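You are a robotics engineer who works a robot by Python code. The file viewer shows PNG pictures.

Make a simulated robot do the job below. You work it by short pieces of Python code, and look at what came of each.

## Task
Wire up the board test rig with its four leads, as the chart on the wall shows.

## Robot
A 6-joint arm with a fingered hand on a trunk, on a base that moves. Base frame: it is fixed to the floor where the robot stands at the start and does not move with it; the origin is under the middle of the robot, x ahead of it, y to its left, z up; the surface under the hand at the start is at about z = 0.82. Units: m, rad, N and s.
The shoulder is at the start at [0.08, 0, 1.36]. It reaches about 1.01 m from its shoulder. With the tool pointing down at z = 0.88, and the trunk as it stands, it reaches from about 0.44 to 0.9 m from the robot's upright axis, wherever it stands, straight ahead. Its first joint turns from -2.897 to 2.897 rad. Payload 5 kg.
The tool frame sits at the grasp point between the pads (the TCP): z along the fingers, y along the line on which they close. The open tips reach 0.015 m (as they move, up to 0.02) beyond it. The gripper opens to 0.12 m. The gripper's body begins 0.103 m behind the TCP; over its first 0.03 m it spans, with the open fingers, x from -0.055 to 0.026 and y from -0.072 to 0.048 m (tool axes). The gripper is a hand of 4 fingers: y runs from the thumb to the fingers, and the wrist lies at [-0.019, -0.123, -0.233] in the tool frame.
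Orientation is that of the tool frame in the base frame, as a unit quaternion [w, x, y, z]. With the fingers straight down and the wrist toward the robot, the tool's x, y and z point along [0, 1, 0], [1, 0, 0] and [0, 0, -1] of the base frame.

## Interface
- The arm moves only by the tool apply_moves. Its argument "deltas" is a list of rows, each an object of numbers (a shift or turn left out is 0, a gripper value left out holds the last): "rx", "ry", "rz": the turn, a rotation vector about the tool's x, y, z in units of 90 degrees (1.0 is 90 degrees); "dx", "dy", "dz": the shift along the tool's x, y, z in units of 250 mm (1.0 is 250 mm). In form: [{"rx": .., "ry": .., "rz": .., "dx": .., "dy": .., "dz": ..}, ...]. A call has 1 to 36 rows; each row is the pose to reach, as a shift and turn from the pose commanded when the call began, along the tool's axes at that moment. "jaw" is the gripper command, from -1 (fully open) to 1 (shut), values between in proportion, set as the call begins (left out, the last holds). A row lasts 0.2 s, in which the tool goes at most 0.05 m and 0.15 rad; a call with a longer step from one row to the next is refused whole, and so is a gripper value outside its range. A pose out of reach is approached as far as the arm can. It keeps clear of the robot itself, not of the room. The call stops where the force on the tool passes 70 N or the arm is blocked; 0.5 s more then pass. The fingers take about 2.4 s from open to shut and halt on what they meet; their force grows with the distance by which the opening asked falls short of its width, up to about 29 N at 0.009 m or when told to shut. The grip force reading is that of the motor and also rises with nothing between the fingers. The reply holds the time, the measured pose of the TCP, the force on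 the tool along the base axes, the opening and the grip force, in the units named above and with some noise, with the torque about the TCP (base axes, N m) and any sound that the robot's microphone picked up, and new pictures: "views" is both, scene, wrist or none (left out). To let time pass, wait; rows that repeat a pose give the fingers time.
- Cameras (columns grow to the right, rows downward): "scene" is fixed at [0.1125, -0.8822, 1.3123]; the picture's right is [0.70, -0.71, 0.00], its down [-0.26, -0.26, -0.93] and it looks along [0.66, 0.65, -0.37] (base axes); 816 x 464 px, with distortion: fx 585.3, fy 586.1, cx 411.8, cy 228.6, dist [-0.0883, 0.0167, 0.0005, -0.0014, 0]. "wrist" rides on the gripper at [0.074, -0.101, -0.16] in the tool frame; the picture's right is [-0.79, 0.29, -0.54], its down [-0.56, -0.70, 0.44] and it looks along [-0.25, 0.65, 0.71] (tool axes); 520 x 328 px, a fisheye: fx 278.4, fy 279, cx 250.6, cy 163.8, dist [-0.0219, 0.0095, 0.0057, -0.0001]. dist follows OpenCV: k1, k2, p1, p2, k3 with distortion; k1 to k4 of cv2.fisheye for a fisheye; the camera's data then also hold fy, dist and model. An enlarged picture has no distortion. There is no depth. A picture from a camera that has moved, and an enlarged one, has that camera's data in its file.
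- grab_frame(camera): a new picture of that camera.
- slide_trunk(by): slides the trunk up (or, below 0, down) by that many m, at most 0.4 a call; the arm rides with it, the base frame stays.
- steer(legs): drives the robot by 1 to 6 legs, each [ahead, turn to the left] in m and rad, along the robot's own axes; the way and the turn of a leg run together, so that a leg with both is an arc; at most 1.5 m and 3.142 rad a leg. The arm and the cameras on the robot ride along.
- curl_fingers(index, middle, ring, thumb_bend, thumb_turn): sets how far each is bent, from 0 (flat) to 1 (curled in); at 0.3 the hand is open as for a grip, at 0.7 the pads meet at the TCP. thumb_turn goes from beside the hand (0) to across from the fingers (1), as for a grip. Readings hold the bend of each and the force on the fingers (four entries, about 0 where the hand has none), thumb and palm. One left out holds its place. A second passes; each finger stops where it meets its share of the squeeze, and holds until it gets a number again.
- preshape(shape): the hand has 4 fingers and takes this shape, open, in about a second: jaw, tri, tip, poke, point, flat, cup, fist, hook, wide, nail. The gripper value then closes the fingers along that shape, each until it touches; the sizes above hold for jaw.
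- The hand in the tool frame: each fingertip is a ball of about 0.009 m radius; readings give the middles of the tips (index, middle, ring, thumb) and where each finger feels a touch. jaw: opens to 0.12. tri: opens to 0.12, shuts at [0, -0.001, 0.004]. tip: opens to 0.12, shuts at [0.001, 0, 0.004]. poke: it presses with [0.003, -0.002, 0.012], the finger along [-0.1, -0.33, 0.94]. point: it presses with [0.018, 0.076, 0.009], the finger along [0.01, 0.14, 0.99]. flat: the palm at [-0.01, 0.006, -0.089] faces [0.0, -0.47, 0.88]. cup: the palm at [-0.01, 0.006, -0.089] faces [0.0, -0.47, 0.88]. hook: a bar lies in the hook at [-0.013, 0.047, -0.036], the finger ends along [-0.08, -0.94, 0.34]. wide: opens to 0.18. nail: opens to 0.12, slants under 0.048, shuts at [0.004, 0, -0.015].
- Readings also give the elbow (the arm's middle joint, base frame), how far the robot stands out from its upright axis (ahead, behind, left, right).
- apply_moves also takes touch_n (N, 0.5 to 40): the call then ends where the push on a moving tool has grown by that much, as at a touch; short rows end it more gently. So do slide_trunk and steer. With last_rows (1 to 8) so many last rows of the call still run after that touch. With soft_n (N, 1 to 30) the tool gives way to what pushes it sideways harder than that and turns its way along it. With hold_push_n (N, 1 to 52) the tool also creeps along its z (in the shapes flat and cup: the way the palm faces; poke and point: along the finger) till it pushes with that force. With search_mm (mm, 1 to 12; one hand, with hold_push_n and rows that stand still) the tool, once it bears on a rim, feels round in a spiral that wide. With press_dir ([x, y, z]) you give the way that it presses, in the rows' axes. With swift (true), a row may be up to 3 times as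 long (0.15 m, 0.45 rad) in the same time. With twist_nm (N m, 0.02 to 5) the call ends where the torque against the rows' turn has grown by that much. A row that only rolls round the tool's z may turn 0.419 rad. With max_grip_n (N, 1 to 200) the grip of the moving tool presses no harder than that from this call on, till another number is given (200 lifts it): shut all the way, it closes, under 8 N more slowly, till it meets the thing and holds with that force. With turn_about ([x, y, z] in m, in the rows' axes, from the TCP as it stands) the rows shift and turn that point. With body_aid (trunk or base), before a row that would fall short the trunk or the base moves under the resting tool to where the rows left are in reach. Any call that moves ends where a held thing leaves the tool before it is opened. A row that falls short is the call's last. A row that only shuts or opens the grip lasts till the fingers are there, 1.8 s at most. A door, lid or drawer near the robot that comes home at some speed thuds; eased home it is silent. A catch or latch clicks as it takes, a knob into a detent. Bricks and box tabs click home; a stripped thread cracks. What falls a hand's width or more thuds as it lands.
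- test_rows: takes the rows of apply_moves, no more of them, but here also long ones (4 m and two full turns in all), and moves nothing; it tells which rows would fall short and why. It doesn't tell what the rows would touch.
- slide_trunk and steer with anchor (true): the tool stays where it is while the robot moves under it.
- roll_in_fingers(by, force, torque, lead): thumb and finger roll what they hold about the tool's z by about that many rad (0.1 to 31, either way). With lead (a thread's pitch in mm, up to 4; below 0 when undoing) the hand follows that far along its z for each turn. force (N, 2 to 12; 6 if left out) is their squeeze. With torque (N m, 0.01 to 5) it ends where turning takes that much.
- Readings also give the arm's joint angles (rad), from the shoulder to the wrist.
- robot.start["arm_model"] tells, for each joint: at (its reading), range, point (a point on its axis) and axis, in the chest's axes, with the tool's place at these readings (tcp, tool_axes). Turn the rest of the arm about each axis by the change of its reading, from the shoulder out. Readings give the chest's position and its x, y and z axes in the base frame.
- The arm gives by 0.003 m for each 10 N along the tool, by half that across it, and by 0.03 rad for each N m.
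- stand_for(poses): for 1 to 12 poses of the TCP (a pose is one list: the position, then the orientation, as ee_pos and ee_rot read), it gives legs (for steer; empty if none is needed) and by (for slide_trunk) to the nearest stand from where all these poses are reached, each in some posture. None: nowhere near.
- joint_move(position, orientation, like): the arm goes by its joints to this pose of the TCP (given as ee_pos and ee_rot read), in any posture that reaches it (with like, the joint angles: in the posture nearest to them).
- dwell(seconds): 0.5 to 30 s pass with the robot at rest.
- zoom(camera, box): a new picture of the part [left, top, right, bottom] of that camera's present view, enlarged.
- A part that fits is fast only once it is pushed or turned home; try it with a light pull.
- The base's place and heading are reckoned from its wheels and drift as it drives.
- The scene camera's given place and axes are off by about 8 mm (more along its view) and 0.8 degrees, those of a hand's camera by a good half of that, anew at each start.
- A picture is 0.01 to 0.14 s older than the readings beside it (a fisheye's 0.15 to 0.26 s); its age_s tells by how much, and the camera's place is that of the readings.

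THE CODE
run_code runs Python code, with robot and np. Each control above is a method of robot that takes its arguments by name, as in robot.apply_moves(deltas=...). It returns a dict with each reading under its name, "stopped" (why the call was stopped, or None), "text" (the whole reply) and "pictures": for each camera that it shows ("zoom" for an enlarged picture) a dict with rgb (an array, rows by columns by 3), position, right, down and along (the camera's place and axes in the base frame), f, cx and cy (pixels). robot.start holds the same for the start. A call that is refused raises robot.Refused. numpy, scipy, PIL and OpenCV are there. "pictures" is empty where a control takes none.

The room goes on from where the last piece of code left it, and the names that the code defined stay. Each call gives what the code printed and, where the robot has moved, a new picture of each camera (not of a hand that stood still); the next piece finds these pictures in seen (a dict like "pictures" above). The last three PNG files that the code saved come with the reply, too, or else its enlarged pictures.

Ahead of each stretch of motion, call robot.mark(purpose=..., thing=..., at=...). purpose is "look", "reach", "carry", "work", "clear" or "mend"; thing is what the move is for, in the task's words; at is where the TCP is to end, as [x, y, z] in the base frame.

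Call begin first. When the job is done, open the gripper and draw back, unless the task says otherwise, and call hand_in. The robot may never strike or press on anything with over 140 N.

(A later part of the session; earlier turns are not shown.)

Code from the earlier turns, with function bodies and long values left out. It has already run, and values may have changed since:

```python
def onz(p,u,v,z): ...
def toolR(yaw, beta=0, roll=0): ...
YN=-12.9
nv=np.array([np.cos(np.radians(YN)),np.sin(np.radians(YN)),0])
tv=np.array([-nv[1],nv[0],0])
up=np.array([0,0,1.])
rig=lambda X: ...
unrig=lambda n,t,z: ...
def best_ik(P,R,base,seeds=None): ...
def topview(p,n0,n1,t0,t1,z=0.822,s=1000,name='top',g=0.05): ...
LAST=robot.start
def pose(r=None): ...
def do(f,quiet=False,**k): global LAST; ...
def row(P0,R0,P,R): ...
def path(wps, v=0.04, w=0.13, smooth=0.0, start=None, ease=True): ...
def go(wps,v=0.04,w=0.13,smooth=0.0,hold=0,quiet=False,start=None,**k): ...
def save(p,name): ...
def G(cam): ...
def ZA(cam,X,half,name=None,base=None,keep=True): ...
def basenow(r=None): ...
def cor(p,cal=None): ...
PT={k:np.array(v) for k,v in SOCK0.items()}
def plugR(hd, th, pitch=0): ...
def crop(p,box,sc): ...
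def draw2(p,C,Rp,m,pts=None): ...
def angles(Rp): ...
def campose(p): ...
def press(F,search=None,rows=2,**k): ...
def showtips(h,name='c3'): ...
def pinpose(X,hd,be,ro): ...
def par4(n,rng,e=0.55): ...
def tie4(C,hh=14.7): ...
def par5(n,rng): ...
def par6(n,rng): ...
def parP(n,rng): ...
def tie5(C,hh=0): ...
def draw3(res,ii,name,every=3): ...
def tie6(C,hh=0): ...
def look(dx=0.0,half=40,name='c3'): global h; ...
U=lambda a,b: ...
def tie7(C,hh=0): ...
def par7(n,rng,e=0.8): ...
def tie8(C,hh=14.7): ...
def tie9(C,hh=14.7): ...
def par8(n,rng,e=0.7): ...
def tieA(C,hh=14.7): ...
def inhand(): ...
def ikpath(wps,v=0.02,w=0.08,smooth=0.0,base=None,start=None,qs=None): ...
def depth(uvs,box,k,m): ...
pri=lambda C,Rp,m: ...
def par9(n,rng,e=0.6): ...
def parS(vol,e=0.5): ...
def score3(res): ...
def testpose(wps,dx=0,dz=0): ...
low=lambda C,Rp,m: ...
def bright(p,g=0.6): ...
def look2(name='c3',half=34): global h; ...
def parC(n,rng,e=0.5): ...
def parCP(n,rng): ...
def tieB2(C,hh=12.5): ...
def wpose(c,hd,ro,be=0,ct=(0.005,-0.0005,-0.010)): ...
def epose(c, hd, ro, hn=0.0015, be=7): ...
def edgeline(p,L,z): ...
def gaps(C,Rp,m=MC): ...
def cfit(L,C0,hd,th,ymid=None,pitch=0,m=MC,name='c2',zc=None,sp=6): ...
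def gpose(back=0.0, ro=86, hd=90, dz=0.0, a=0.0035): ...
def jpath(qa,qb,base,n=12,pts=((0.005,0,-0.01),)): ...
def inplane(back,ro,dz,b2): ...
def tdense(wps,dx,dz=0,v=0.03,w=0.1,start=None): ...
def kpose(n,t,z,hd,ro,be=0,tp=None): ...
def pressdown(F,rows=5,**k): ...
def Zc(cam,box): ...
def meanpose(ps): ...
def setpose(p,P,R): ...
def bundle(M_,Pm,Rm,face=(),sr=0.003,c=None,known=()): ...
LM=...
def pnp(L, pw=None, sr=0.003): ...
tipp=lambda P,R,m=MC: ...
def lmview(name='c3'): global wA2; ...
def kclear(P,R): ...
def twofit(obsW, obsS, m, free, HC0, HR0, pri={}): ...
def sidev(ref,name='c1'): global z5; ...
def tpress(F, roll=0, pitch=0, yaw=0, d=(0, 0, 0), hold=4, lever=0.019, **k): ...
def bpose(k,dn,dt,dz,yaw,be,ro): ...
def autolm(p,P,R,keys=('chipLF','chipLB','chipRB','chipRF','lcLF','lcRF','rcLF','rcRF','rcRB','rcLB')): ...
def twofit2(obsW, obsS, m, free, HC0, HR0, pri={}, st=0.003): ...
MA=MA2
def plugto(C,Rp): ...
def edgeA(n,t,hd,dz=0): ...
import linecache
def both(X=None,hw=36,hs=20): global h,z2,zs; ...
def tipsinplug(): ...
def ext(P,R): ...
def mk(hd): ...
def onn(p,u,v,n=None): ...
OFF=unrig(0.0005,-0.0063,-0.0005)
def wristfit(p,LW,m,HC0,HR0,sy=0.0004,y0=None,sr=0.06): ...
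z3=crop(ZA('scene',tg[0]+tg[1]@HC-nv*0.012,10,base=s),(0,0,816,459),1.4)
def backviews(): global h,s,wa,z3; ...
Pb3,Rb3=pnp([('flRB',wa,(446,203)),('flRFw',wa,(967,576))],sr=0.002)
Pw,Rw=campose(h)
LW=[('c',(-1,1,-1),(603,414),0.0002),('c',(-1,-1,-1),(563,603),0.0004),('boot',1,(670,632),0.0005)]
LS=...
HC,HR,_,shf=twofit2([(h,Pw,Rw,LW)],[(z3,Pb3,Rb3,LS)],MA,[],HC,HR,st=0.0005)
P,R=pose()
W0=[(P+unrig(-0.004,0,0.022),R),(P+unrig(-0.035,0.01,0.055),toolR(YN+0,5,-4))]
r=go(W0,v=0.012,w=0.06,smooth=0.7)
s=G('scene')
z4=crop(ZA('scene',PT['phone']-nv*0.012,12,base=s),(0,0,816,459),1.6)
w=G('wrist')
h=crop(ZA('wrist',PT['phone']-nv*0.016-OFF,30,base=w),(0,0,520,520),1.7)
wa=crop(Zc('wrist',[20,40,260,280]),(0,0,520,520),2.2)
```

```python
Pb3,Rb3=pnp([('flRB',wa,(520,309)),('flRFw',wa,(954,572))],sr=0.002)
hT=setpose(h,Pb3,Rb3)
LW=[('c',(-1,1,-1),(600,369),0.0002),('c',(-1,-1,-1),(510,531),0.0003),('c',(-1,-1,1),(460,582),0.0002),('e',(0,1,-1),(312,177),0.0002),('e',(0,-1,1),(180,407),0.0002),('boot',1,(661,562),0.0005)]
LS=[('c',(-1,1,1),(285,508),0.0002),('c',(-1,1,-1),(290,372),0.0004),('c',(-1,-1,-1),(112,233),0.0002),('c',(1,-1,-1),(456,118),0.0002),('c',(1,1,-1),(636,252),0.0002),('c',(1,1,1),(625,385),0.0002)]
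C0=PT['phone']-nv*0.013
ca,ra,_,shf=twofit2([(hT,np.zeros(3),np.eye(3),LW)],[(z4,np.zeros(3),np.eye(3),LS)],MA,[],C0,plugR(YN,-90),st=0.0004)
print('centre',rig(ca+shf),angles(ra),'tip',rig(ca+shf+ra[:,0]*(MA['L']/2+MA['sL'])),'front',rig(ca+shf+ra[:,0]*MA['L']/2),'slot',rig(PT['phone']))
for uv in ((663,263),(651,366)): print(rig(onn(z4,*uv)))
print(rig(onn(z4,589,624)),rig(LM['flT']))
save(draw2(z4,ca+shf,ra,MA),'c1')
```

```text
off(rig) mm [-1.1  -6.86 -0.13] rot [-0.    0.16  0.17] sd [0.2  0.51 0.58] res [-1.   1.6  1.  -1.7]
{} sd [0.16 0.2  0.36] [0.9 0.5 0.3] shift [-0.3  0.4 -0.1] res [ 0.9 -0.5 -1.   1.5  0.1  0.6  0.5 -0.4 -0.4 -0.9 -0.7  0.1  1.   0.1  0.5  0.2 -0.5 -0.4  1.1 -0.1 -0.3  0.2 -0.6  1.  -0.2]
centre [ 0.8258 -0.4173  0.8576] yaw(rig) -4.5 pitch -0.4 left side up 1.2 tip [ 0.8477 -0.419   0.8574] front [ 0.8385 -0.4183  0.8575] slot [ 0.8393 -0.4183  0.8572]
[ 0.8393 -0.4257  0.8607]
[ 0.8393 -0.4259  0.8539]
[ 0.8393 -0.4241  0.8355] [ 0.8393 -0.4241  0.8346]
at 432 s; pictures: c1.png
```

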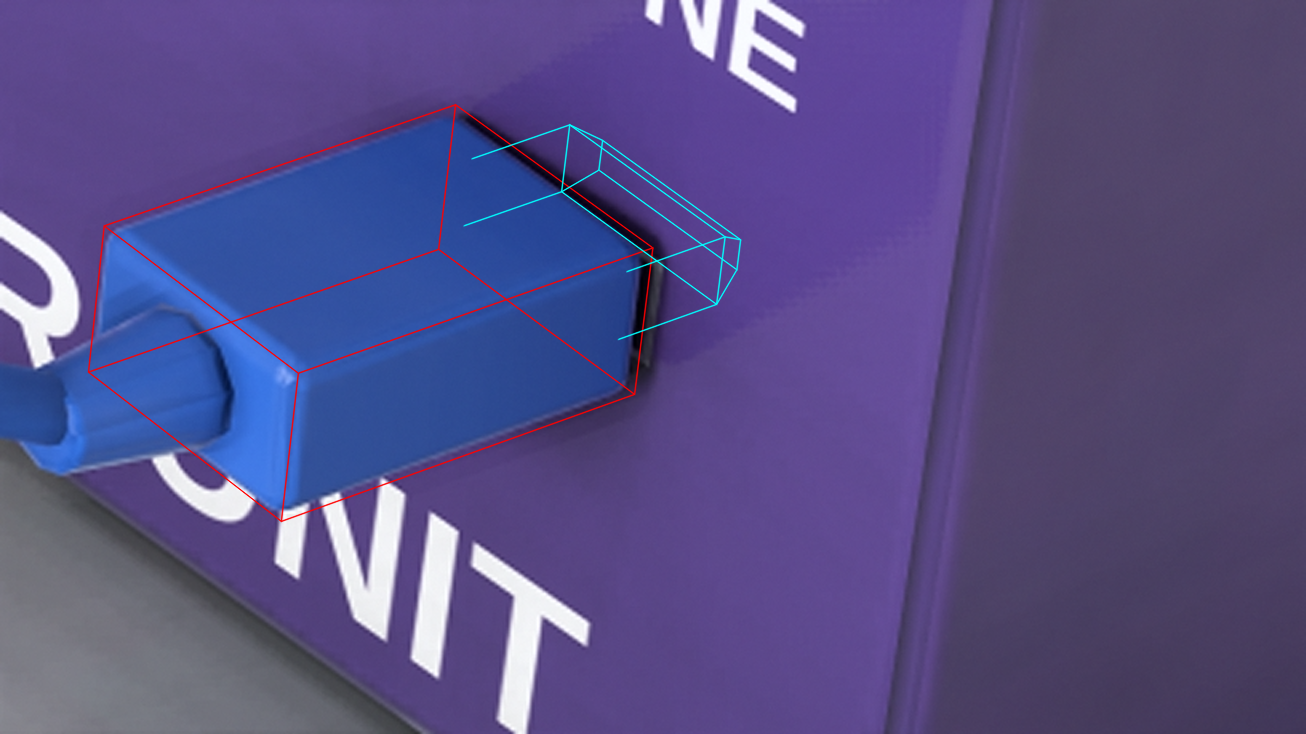

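```python
ks=[k for k in linecache.cache if k.startswith('code') and int(k[4:])<75 and 'red' in ''.join(linecache.getlines(k)) and 'robot.mark' in ''.join(linecache.getlines(k))]
print(ks)
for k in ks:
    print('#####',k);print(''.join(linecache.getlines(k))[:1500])
zK=crop(ZA('scene',unrig(0.685,0.06,0.826),24,base=s),(0,0,816,459),1.6);save(zK,'c1')
```

```text
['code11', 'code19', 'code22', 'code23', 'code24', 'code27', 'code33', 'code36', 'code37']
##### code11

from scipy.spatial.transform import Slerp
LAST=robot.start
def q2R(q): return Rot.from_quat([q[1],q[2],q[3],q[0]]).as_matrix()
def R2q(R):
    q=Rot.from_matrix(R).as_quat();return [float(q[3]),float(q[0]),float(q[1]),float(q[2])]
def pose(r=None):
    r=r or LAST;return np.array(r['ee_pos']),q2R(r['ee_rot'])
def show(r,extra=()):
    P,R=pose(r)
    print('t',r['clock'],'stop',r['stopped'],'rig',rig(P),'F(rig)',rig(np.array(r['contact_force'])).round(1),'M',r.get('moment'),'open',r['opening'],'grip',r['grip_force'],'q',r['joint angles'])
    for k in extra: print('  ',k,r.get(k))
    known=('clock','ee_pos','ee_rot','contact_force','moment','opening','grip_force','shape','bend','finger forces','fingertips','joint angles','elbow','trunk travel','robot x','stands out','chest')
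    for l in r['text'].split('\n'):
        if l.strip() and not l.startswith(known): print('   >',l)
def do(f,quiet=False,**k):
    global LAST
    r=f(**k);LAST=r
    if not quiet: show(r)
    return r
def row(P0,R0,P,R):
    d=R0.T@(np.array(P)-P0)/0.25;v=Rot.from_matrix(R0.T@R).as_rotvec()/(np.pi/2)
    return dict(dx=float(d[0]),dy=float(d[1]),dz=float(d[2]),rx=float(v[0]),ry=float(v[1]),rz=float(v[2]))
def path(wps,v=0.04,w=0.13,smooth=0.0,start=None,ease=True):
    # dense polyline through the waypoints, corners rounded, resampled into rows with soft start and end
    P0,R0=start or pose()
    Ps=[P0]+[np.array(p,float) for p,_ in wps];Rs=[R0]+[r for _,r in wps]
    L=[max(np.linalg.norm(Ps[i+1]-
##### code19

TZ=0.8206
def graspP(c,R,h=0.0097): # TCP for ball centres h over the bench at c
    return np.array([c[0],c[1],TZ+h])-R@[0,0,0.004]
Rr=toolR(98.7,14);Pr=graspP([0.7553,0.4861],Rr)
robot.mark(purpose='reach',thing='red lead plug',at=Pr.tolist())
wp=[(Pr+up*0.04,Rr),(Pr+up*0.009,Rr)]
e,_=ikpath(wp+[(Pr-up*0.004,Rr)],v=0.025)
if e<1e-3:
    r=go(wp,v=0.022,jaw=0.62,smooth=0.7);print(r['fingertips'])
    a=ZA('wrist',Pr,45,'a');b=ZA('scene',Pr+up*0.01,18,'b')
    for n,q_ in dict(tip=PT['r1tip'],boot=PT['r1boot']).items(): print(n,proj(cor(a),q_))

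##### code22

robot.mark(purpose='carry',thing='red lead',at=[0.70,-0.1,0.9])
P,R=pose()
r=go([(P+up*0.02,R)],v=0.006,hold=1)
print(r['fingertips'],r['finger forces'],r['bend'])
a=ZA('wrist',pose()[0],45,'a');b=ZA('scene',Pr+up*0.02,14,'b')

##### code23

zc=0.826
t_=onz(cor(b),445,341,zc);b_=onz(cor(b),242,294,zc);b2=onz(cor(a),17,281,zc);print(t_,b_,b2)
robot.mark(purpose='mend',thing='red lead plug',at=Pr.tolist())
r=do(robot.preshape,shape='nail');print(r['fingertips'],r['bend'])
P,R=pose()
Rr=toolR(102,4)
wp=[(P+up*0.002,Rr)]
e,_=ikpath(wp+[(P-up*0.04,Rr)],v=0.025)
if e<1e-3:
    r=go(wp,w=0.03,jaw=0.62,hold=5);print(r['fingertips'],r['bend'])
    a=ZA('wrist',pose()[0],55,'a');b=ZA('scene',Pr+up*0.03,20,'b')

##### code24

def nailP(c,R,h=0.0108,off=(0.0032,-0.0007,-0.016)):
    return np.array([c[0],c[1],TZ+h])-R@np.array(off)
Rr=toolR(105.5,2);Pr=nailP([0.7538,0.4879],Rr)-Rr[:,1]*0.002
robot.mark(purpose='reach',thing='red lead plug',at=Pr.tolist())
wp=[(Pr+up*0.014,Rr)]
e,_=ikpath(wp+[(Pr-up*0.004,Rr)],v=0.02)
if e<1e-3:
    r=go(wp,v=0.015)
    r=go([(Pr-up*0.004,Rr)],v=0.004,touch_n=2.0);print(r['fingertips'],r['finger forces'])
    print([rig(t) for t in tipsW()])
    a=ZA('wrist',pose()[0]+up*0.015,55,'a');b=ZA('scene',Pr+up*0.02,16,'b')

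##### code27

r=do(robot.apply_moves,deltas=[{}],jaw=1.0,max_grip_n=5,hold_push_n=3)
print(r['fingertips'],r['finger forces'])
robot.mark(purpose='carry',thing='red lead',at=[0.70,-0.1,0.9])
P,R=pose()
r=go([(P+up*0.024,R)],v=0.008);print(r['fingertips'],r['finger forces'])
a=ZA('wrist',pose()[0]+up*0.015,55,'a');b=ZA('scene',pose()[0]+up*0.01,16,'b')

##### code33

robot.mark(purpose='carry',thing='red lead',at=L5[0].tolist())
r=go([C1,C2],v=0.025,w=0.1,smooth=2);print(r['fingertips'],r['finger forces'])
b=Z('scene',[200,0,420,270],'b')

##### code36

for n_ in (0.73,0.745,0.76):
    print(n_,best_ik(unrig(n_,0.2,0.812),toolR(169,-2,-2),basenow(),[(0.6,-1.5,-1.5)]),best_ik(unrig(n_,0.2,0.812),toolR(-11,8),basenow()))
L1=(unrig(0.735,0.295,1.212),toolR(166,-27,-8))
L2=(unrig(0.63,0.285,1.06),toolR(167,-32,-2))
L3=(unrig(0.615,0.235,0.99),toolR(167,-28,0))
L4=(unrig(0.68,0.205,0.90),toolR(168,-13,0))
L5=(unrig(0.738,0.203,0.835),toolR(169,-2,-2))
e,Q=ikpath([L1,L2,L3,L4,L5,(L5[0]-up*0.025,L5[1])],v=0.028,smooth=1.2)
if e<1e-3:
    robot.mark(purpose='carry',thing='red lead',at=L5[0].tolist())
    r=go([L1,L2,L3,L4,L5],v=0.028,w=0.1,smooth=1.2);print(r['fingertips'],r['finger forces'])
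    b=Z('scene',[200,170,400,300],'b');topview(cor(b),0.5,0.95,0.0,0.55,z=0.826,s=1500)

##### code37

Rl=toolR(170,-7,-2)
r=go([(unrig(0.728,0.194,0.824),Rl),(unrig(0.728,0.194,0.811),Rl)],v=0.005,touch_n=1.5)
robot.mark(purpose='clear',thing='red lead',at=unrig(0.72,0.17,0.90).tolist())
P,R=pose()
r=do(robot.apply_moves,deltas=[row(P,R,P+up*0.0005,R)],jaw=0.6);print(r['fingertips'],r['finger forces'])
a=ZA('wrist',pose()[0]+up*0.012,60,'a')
at 432 s; pictures: c1.png
```

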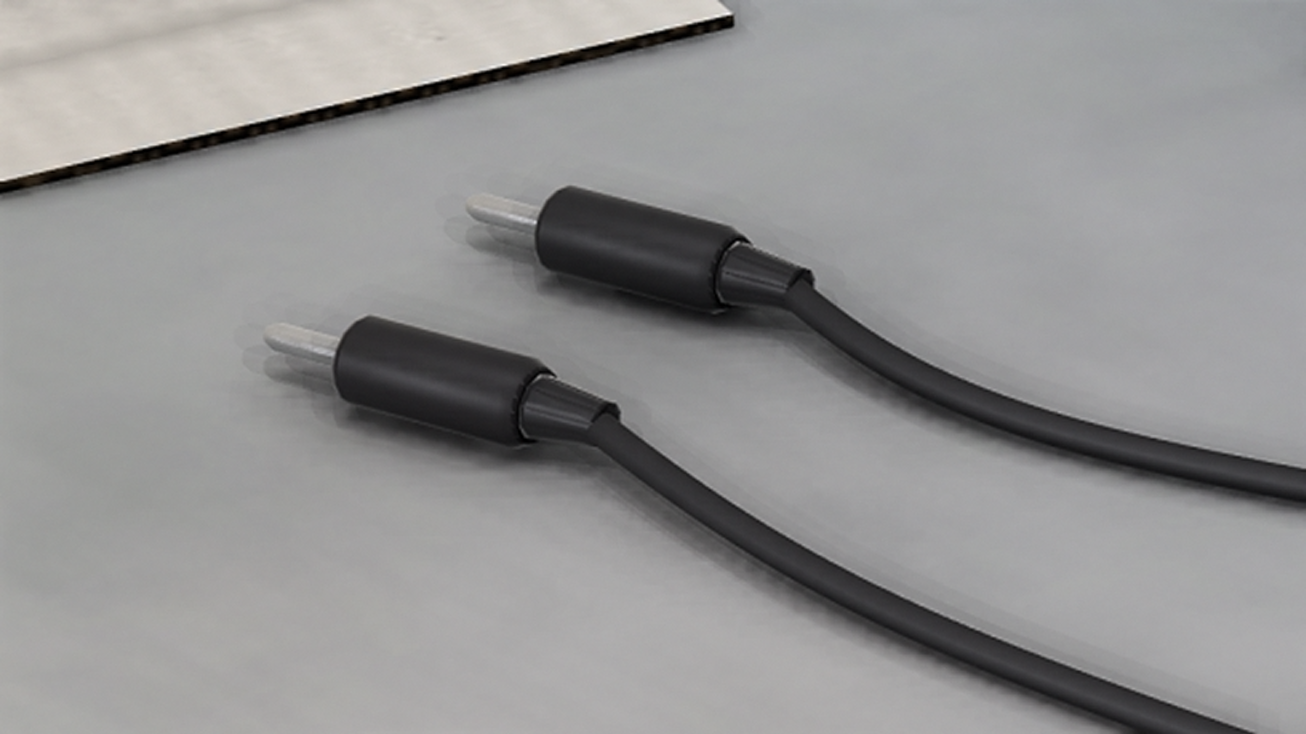

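```python
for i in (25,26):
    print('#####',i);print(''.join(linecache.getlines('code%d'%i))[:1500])
zc=0.8260
K={}
for nm,tp,fr,rr,be in (('k1',(264,333),(352,357),(536,405),(604,422)),('k2',(466,203),(553,227),(733,272),(797,286))):
    X=[onz(cor(zK),*uv,zc) for uv in (tp,fr,rr,be)];a_=X[0]-X[3];L_=np.linalg.norm(a_);a_/=L_
    K[nm]=((X[1]+X[2])/2,np.degrees(np.arctan2(a_@tv,a_@nv)))
    print(nm,[rig(x) for x in X],'len',L_,[round((X[0]-x)@a_,4) for x in X],K[nm][1])
a_=unrig(np.cos(np.radians(K['k1'][1])),np.sin(np.radians(K['k1'][1])),0);d_=K['k2'][0]-K['k1'][0];print(d_@a_,d_@np.cross(up,a_))
print(2*0.5*np.linalg.norm(np.array([440,330])-np.array([432,418]))/cor(zK)['f']*np.linalg.norm(K['k1'][0]-cor(zK)['position']))
```

```text
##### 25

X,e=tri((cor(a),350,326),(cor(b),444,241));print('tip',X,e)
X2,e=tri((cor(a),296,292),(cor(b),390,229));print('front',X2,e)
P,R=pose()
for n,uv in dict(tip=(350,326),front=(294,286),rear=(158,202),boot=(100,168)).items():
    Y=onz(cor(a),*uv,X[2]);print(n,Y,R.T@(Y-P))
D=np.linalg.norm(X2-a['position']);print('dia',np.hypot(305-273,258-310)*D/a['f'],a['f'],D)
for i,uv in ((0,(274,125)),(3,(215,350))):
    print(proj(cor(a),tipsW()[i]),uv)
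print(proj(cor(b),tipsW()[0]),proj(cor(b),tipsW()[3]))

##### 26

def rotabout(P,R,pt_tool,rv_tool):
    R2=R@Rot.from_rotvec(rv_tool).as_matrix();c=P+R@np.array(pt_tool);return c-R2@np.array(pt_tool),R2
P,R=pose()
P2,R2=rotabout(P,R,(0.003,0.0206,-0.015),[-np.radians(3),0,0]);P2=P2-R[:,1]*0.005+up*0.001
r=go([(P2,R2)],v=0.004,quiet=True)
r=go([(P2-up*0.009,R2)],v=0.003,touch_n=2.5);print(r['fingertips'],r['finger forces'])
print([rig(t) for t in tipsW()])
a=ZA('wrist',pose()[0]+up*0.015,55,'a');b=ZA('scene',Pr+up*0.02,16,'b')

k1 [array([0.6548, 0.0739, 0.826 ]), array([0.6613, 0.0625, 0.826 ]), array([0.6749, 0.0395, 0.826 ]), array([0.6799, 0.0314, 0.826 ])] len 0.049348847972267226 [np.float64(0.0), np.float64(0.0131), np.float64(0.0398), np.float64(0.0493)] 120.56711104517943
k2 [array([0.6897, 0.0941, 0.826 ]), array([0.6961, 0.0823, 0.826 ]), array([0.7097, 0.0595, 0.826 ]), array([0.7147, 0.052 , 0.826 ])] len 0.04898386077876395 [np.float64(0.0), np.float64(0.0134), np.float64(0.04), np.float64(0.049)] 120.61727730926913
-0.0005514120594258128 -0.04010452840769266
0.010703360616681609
at 432 s; pictures: none, as the robot has not moved
```

```python
HB=np.array([0.004,-0.001,-0.0105])   # banana body centre in the tool (expected)
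def banpose(c,hd,be,ro,HB_=None):
    R=toolR(YN+hd,be,-ro);return c-R@(HB if HB_ is None else HB_),R
b=basenow()
tests={'k2':banpose(K['k2'][0],118,7,0),'k1':banpose(K['k1'][0],118,7,0),'r1':banpose(unrig(0.728,0.194,0.8285),0,7,0),'r2':banpose(unrig(0.77,0.255,0.8285),-35,7,0)}
for k,ro in (('batm',9),('batp',12),('s4p',5),('s4m',14)):
    tests[k]=banpose(PT[k]-nv*0.014,-2,9,ro);tests[k+'_h']=banpose(PT[k]-nv*0.06+up*0.0,-2,20,ro)
for bx,cz in ((0.144,b[3]),(0.144,1.40),(0.09,b[3]),(0.05,b[3]),(0.02,b[3])):
    print('base',bx,cz)
    for k,(p_,R_) in tests.items():
        q,e=best_ik(p_-OFF,R_,(bx,b[1],b[2],cz));print('   %-7s'%k,q.round(2),'%.3f'%e)
```

```text
base 0.144 1.3324
   k2      [ 0.42  0.11  0.    1.9   0.47 -1.55 -0.53] 0.000
   k1      [ 0.49  0.04  0.    1.99  0.5  -1.59 -0.58] 0.000
   r1      [-0.3   0.4   0.    1.48 -0.69 -2.01  1.87] 0.013
   r2      [-0.3   0.93  0.    0.53 -0.39 -2.01  2.69] 0.009
   batm    [ 0.29  0.47  0.    1.4  -0.8  -1.64  1.43] 0.000
   batm_h  [ 0.31  0.25  0.    1.69 -0.78 -1.53  1.48] 0.000
   batp    [ 0.2   0.47  0.    1.39 -0.87 -1.68  1.49] 0.000
   batp_h  [ 0.2   0.25  0.    1.68 -0.87 -1.57  1.55] 0.000
   s4p     [ 0.1   0.49  0.    1.41 -0.77 -1.79  1.56] 0.000
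   s4p_h   [ 0.08  0.27  0.    1.7  -0.79 -1.71  1.64] 0.000
   s4m     [-0.02  0.51  0.    1.3  -0.93 -1.81  1.65] 0.000
   s4m_h   [-0.06  0.29  0.    1.6  -0.97 -1.74  1.72] 0.000
base 0.144 1.4
   k2      [ 0.42  0.07  0.    1.75  0.48 -1.37 -0.62] 0.000
   k1      [ 0.49  0.    0.    1.83  0.51 -1.41 -0.68] 0.000
   r1      [-0.3   0.39  0.    1.32 -0.64 -1.91  1.99] 0.000
   r2      [-0.3   0.99  0.    0.21 -0.35 -1.74  2.78] 0.006
   batm    [ 0.29  0.45  0.    1.23 -0.8  -1.51  1.56] 0.000
   batm_h  [ 0.31  0.22  0.    1.53 -0.79 -1.39  1.62] 0.000
   batp    [ 0.2   0.45  0.    1.21 -0.86 -1.55  1.64] 0.000
   batp_h  [ 0.2   0.22  0.    1.51 -0.87 -1.45  1.7 ] 0.000
   s4p     [ 0.1   0.46  0.    1.25 -0.75 -1.66  1.69] 0.000
   s4p_h   [ 0.08  0.24  0.    1.55 -0.78 -1.58  1.77] 0.000
   s4m     [-0.02  0.51  0.    1.11 -0.9  -1.69  1.81] 0.000
   s4m_h   [-0.06  0.27  0.    1.43 -0.95 -1.63  1.87] 0.000
base 0.09 1.3324
   k2      [ 0.37  0.23  0.    1.75  0.45 -1.49 -0.51] 0.000
   k1      [ 0.43  0.16  0.    1.85  0.48 -1.54 -0.55] 0.000
   r1      [-0.28  0.55  0.    1.26 -0.67 -1.97  1.9 ] 0.000
   r2      [-0.28  1.1   0.    0.21 -0.37 -1.81  2.72] 0.020
   batm    [ 0.27  0.62  0.    1.15 -0.8  -1.58  1.52] 0.000
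   batm_h  [ 0.27  0.38  0.    1.51 -0.79 -1.5   1.55] 0.000
   batp    [ 0.18  0.62  0.    1.13 -0.87 -1.62  1.59] 0.000
   batp_h  [ 0.18  0.38  0.    1.49 -0.87 -1.55  1.61] 0.000
   s4p     [ 0.09  0.63  0.    1.15 -0.76 -1.72  1.64] 0.000
   s4p_h   [ 0.07  0.4   0.    1.51 -0.79 -1.67  1.69] 0.000
   s4m     [-0.02  0.67  0.    1.01 -0.91 -1.73  1.75] 0.000
   s4m_h   [-0.05  0.43  0.    1.39 -0.96 -1.69  1.77] 0.000
base 0.05 1.3324
   k2      [ 0.34  0.32  0.    1.62  0.44 -1.44 -0.5 ] 0.000
   k1      [ 0.39  0.24  0.    1.73  0.46 -1.5  -0.53] 0.000
   r1      [-0.26  0.66  0.    1.05 -0.65 -1.88  1.94] 0.000
   r2      [-0.26  1.12  0.    0.21 -0.38 -1.76  2.7 ] 0.047
   batm    [ 0.25  0.74  0.    0.92 -0.8  -1.52  1.61] 0.000
   batm_h  [ 0.26  0.48  0.    1.35 -0.8  -1.48  1.6 ] 0.000
   batp    [ 0.17  0.75  0.    0.88 -0.86 -1.56  1.68] 0.000
   batp_h  [ 0.16  0.48  0.    1.32 -0.88 -1.52  1.67] 0.000
   s4p     [ 0.09  0.77  0.    0.91 -0.75 -1.64  1.73] 0.000
   s4p_h   [ 0.06  0.5   0.    1.34 -0.78 -1.63  1.74] 0.000
   s4m     [-0.02  0.84  0.    0.7  -0.9  -1.64  1.87] 0.000
   s4m_h   [-0.05  0.54  0.    1.21 -0.95 -1.65  1.83] 0.000
base 0.02 1.3324
   k2      [ 0.32  0.39  0.    1.51  0.43 -1.4  -0.5 ] 0.000
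   k1      [ 0.37  0.31  0.    1.63  0.45 -1.46 -0.53] 0.000
   r1      [-0.25  0.77  0.    0.86 -0.64 -1.81  1.99] 0.000
   r2      [-0.25  1.13  0.    0.21 -0.38 -1.72  2.69] 0.067
   batm    [ 0.24  0.87  0.    0.67 -0.81 -1.44  1.7 ] 0.000
   batm_h  [ 0.24  0.56  0.    1.21 -0.81 -1.45  1.65] 0.000
   batp    [ 0.16  0.89  0.    0.61 -0.87 -1.48  1.79] 0.000
   batp_h  [ 0.16  0.56  0.    1.18 -0.88 -1.49  1.72] 0.000
   s4p     [ 0.08  0.9   0.    0.64 -0.75 -1.55  1.82] 0.000
   s4p_h   [ 0.06  0.58  0.    1.2  -0.78 -1.59  1.78] 0.000
   s4m     [-0.01  1.08  0.    0.21 -0.9  -1.48  2.06] 0.004
   s4m_h   [-0.05  0.63  0.    1.05 -0.95 -1.61  1.88] 0.000
at 432 s; pictures: none, as the robot has not moved
```

```python
import inspect, linecache
s=G('scene');save(crop(s,(0,0,816,464),1.5),'c1')
zk=ZA('scene',(K['k1'][0]+K['k2'][0])/2,36,base=s);save(crop(zk,(0,0,816,459),1.5),'c2')
topview(cor(s),0.52,0.92,-0.5,0.4,z=0.824,s=1400,name='top')
print(LAST['text'])
print({k:(rig(v[0]),v[1]) for k,v in K.items()})
```

```text
clock: 432.0
ee_pos: [0.6808, -0.5708, 0.9027]
ee_rot: [0.037, 0.992, -0.111, 0.04]
contact_force: [0.1, 0.2, -1.0]
moment: [0.01, 0.0, -0.01]
opening: 0.0218
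grip_force: 0.1
shape: nail
bend: [0.72, 0.93, 0.95, 0.48, 1.0]
finger forces: [0.0, 0.1, 0.0, 0.1, 0.0, 0.0]
fingertips: [[0.004, 0.0202, -0.0149], [-0.0123, -0.0043, -0.0557], [-0.0328, -0.0092, -0.0651], [0.0028, -0.0196, -0.0175]]
joint angles: [0.766, 0.689, 0.0, 1.237, -0.559, -1.464, 0.986]
elbow: [0.4332, -0.1956, 1.0427]
joints allow a turn about the tool's z of: [0.873, -2.269]
trunk travel left (down, up): [-0.611, 0.229]
robot x, y, heading: [0.1408, -0.0017, 0.004]
stands out: [0.64, 0.296, 0.338, 0.643]
chest position: [0.1443, 0.0015, 1.3324]
chest axes: [[1.0, 0.0028, -0.0001], [-0.0028, 1.0, 0.0002], [0.0001, -0.0002, 1.0]]
{'k1': (array([0.6681, 0.051 , 0.826 ]), np.float64(120.56711104517943)), 'k2': (array([0.7029, 0.0709, 0.826 ]), np.float64(120.61727730926913))}
at 432 s; pictures: c1.png, c2.png, top.png
```

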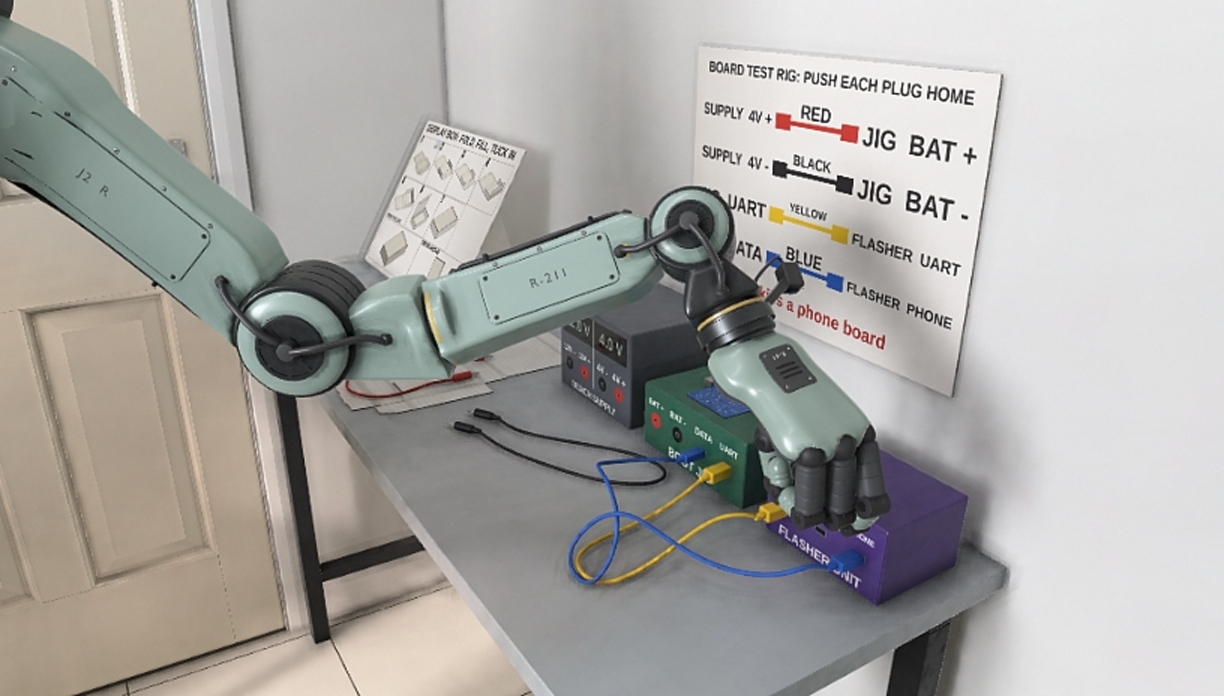

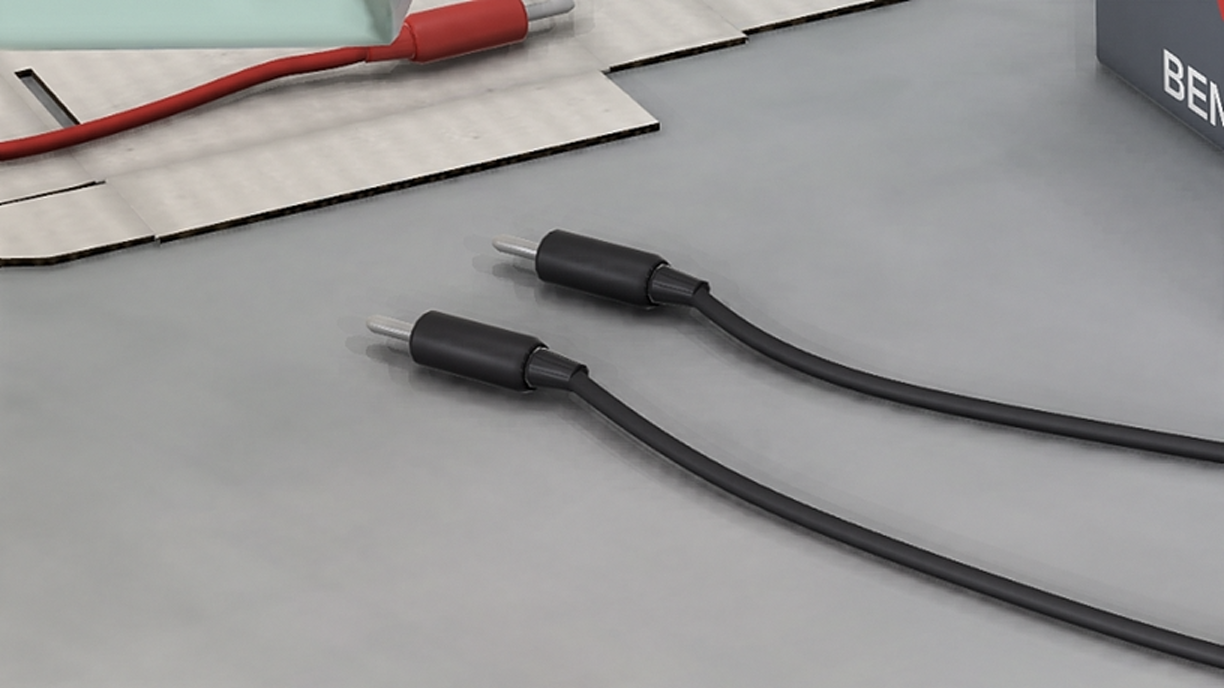

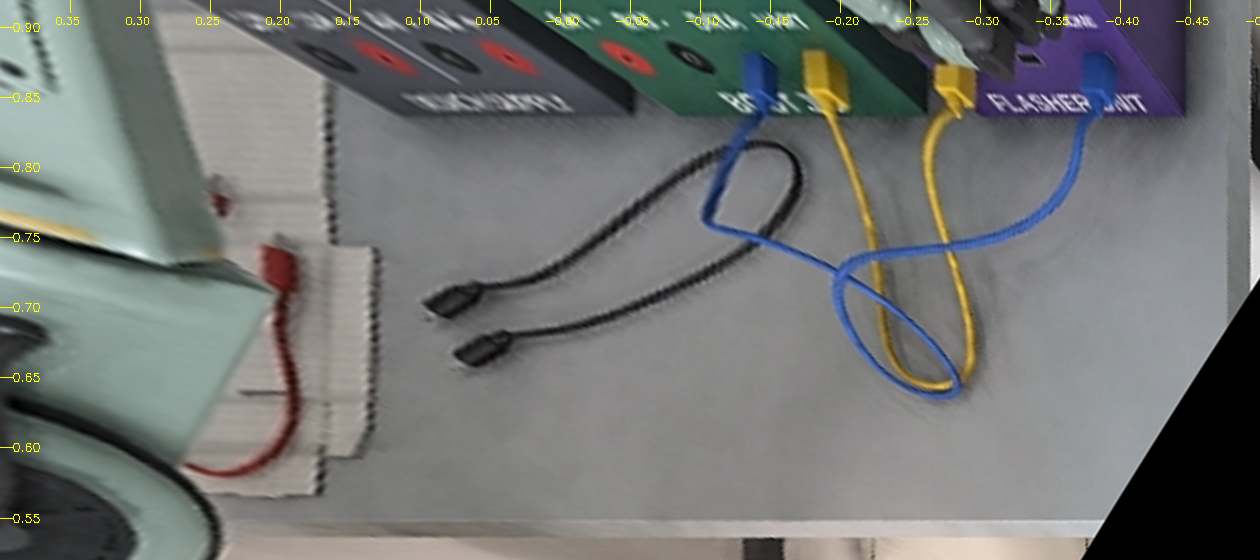

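```python
import re
keys=[k for k in linecache.cache if re.match(r'code\d+',k)]
keys.sort(key=lambda k:int(k[4:]))
print(len(keys),keys[-1])
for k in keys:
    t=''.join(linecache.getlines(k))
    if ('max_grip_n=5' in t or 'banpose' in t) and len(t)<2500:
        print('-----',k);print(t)
```

```text
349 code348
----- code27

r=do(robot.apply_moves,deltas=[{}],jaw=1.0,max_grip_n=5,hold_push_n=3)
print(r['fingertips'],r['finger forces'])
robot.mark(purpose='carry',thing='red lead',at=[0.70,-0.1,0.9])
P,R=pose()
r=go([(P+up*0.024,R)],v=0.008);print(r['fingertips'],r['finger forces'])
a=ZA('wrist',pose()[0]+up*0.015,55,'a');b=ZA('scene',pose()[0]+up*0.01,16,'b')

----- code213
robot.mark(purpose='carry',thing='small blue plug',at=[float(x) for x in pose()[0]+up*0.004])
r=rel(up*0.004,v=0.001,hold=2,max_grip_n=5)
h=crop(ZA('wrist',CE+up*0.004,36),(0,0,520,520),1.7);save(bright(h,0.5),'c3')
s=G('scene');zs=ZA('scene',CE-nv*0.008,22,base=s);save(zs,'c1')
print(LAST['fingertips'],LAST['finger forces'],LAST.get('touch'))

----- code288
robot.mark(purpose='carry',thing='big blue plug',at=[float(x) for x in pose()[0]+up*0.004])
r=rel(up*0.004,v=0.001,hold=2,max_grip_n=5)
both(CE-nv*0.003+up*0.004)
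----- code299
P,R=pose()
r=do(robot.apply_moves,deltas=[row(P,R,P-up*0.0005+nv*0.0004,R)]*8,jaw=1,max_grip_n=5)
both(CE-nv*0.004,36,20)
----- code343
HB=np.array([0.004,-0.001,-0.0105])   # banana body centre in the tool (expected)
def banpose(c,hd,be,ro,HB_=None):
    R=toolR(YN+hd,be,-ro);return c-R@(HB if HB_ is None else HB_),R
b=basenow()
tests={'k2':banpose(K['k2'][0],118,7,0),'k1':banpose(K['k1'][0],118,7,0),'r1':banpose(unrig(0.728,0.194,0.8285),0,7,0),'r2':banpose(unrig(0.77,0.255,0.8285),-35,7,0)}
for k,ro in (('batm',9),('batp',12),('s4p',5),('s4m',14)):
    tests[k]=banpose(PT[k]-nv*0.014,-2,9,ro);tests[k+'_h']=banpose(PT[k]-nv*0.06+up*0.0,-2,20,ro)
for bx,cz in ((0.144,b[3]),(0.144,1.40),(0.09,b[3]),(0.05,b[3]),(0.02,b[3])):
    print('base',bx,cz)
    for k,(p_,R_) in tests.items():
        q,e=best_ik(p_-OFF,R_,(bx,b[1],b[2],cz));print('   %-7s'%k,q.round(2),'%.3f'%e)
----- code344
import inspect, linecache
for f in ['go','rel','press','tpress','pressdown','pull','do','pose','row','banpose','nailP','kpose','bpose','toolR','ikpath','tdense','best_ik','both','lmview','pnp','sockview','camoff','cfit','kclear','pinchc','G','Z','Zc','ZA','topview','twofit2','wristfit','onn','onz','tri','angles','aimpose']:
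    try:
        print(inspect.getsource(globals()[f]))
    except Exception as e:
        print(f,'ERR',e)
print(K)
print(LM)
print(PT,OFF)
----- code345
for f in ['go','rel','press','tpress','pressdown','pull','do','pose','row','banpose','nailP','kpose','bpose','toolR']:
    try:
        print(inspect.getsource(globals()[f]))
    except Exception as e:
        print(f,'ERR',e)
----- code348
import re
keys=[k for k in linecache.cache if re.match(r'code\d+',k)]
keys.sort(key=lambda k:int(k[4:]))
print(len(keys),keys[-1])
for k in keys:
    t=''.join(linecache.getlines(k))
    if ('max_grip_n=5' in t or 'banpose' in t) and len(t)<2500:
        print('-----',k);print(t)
at 432 s; pictures: none, as the robot has not moved
```

```python
HB=np.array([0.006,-0.001,-0.0105])
OFF2=unrig(0.0,-0.003,-0.0005)
c2,hd2=K['k2']
def pk(c,hd,be,dy=0.0,dz=0.0,off=OFF2):
    R=toolR(YN+hd,be,0);return c-R@HB+R[:,1]*dy+up*dz-off,R
hov=pk(c2,hd2-1,10,0.003,0.028)
W=[(unrig(0.765,-0.33,0.935),toolR(YN+14,6,-2)),(unrig(0.725,-0.12,0.93),toolR(YN+70,8,0)),(hov[0]+unrig(0.003,-0.03,0.035),toolR(YN+110,10,0)),hov]
print(rig(hov[0]),rig(pose()[0]))
ikpath(W,v=0.035,w=0.12,smooth=0.7)
P,R=pose();pl=path(W,0.035,0.12,0.7,None);print(len(pl))
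print(robot.test_rows(deltas=[row(P,R,p_,R_) for p_,R_ in pl])['text'][:400])
```

```text
[0.7084 0.0724 0.8431] [ 0.791  -0.4044  0.9027]
rows 20 maxerr 0.0000 qmin [ 0.45  0.17  0.    1.32 -0.53 -1.7  -0.52] qmax [ 0.76  0.65  0.    2.08  0.53 -1.49  0.93] maxstep 0.14 elbow low z,n [0.938 0.323]
20
every row is in reach
fingertips at the last pose, as now bent (base frame): [[0.725, -0.081, 0.856], [0.708, -0.109, 0.894], [0.71, -0.132, 0.899], [0.687, -0.093, 0.858]]
at 432 s; pictures: scene, wrist
```

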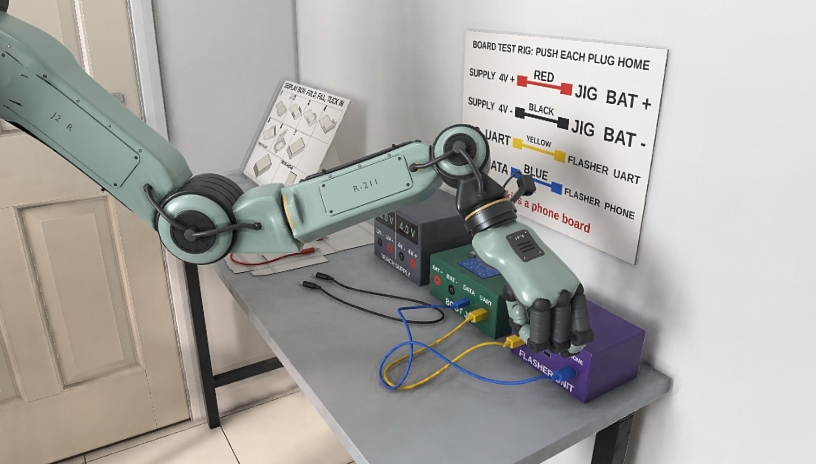

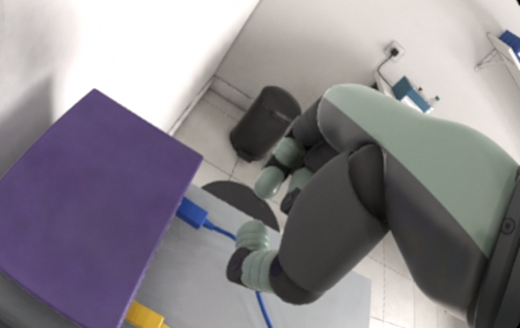

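```python
robot.mark(purpose='reach',thing='black lead, first plug',at=[float(x) for x in pk(c2,hd2,10)[0]])
r=go(W,v=0.035,w=0.12,smooth=0.7,jaw=0.72,hold=1);cur=W[-1]
both(c2+up*0.008,46,30)
```

```text
t 436.3 stop None rig [0.7082 0.0722 0.8416] F(rig) [ 0.4 -0.2  0.1] M [0.03, -0.03, 0.01] open 0.0169 grip 0.0 q [0.445, 0.171, 0.0, 1.908, 0.527, -1.651, -0.517]
   > joints allow a turn about the tool's z of: [1.745, -0.873]
[[0.0042, 0.0178, -0.014], [0.0027, -0.0186, -0.0163]] [0.0, 0.0, 0.0, 0.0, 0.0, 0.0] None
at 436 s; pictures: scene, wrist, c3.png, c1.png
```

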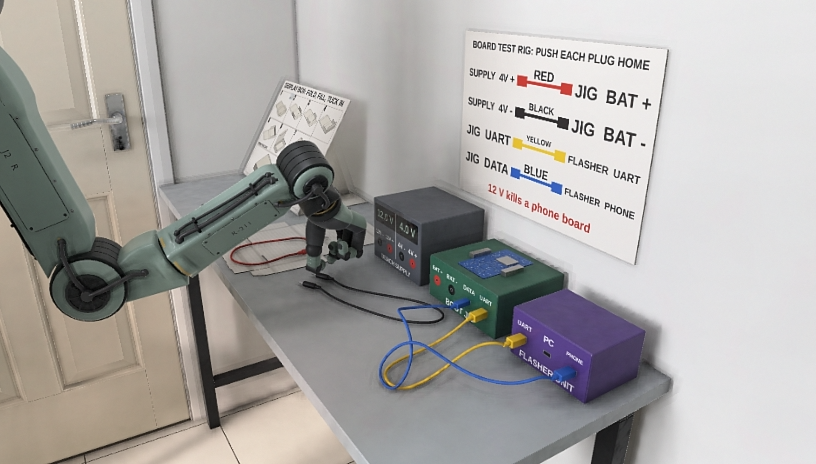

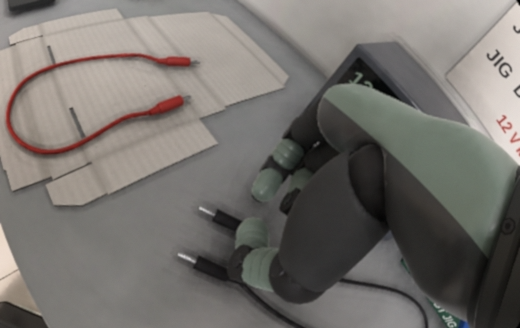

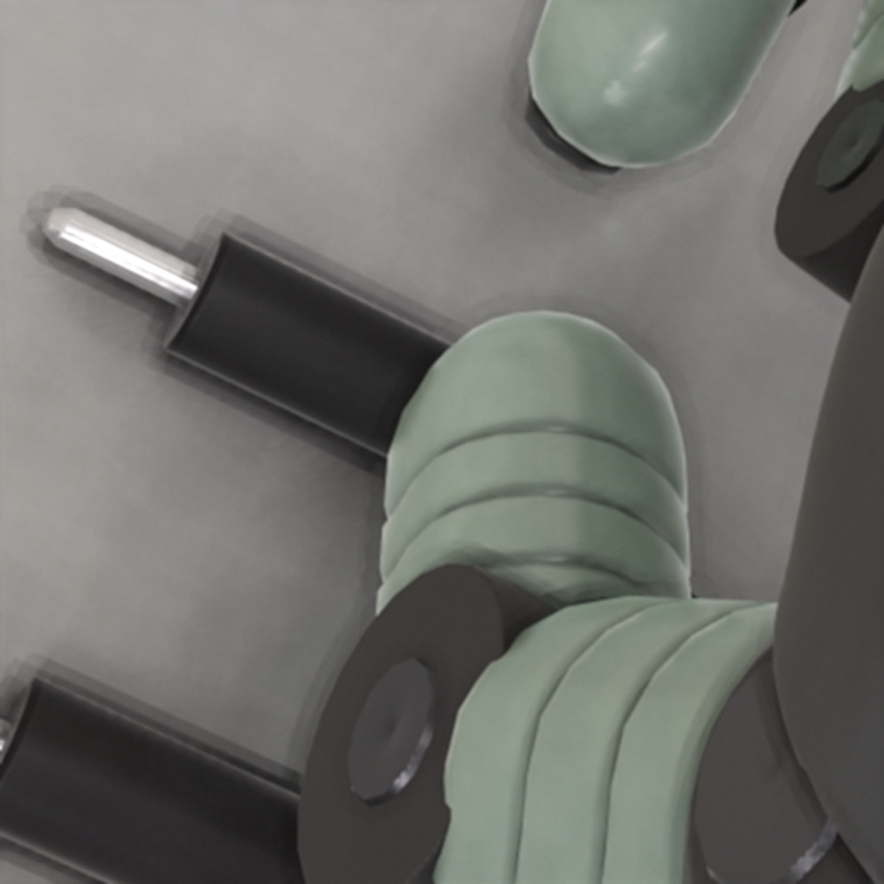

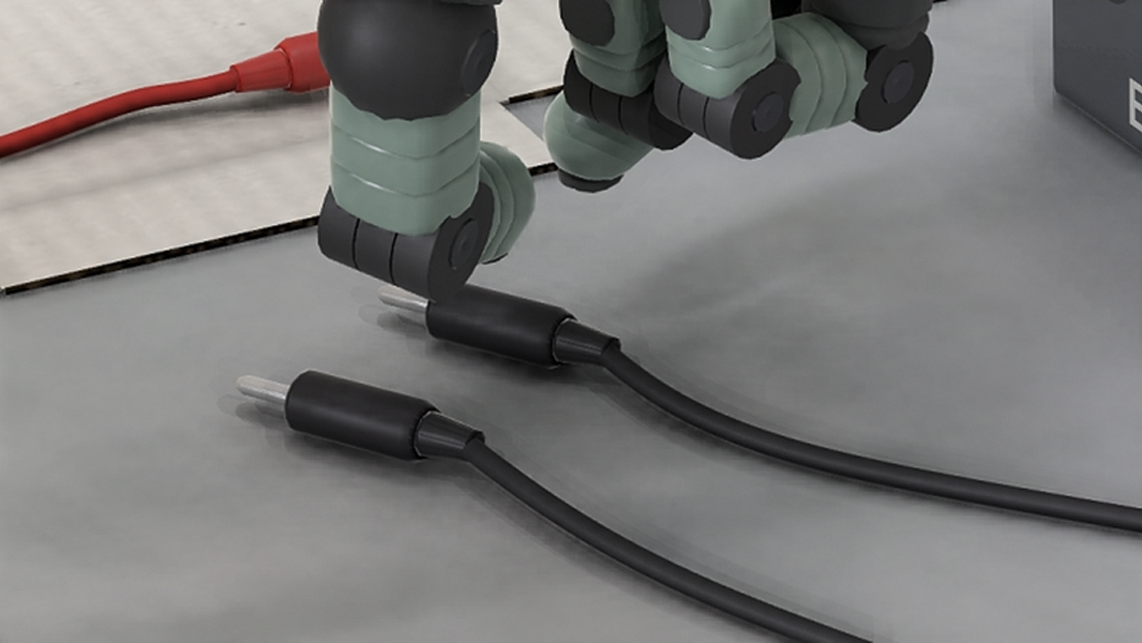

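```python
hK=h
Xt=onz(cor(h),45,221,0.826);Xf=onz(cor(h),194,292,0.826)
e1=[onz(cor(h),*uv,0.826) for uv in ((226,233),(445,342))];e2=[onz(cor(h),*uv,0.826) for uv in ((166,350),(385,456))]
print('tip',rig(Xt),'front',rig(Xf),np.linalg.norm(Xt-Xf))
m0=(e1[0]+e2[0])/2;m1=(e1[1]+e2[1])/2;print(rig(m0),rig(m1),np.linalg.norm(e1[0]-e2[0]))
for a_ in (e1[0]-e1[1],e2[0]-e2[1],Xt-m1): print(np.degrees(np.arctan2(a_@tv,a_@nv)))
a2=unrig(np.cos(np.radians(hd2)),np.sin(np.radians(hd2)),0);print('scene tip',rig(c2+a2*0.02625),'front',rig(c2+a2*0.01325))
w=G('wrist');wR=crop(Zc('wrist',[135,40,215,120]),(0,0,520,520),1.8);save(wR,'c2')
wk=crop(Zc('wrist',[165,195,255,285]),(0,0,520,520),1.8);save(wk,'c3')
wAll=w
```

```text
tip [0.6882 0.1026 0.826 ] front [0.6952 0.0908 0.826 ] 0.01371524369386714
[0.6955 0.0908 0.826 ] [0.706  0.0729 0.826 ] 0.012094047403957489
120.26547667909139
120.4718878746341
121.04647762424858
scene tip [0.6895 0.0935 0.826 ] front [0.6962 0.0823 0.826 ]
at 436 s; pictures: c2.png, c3.png
```

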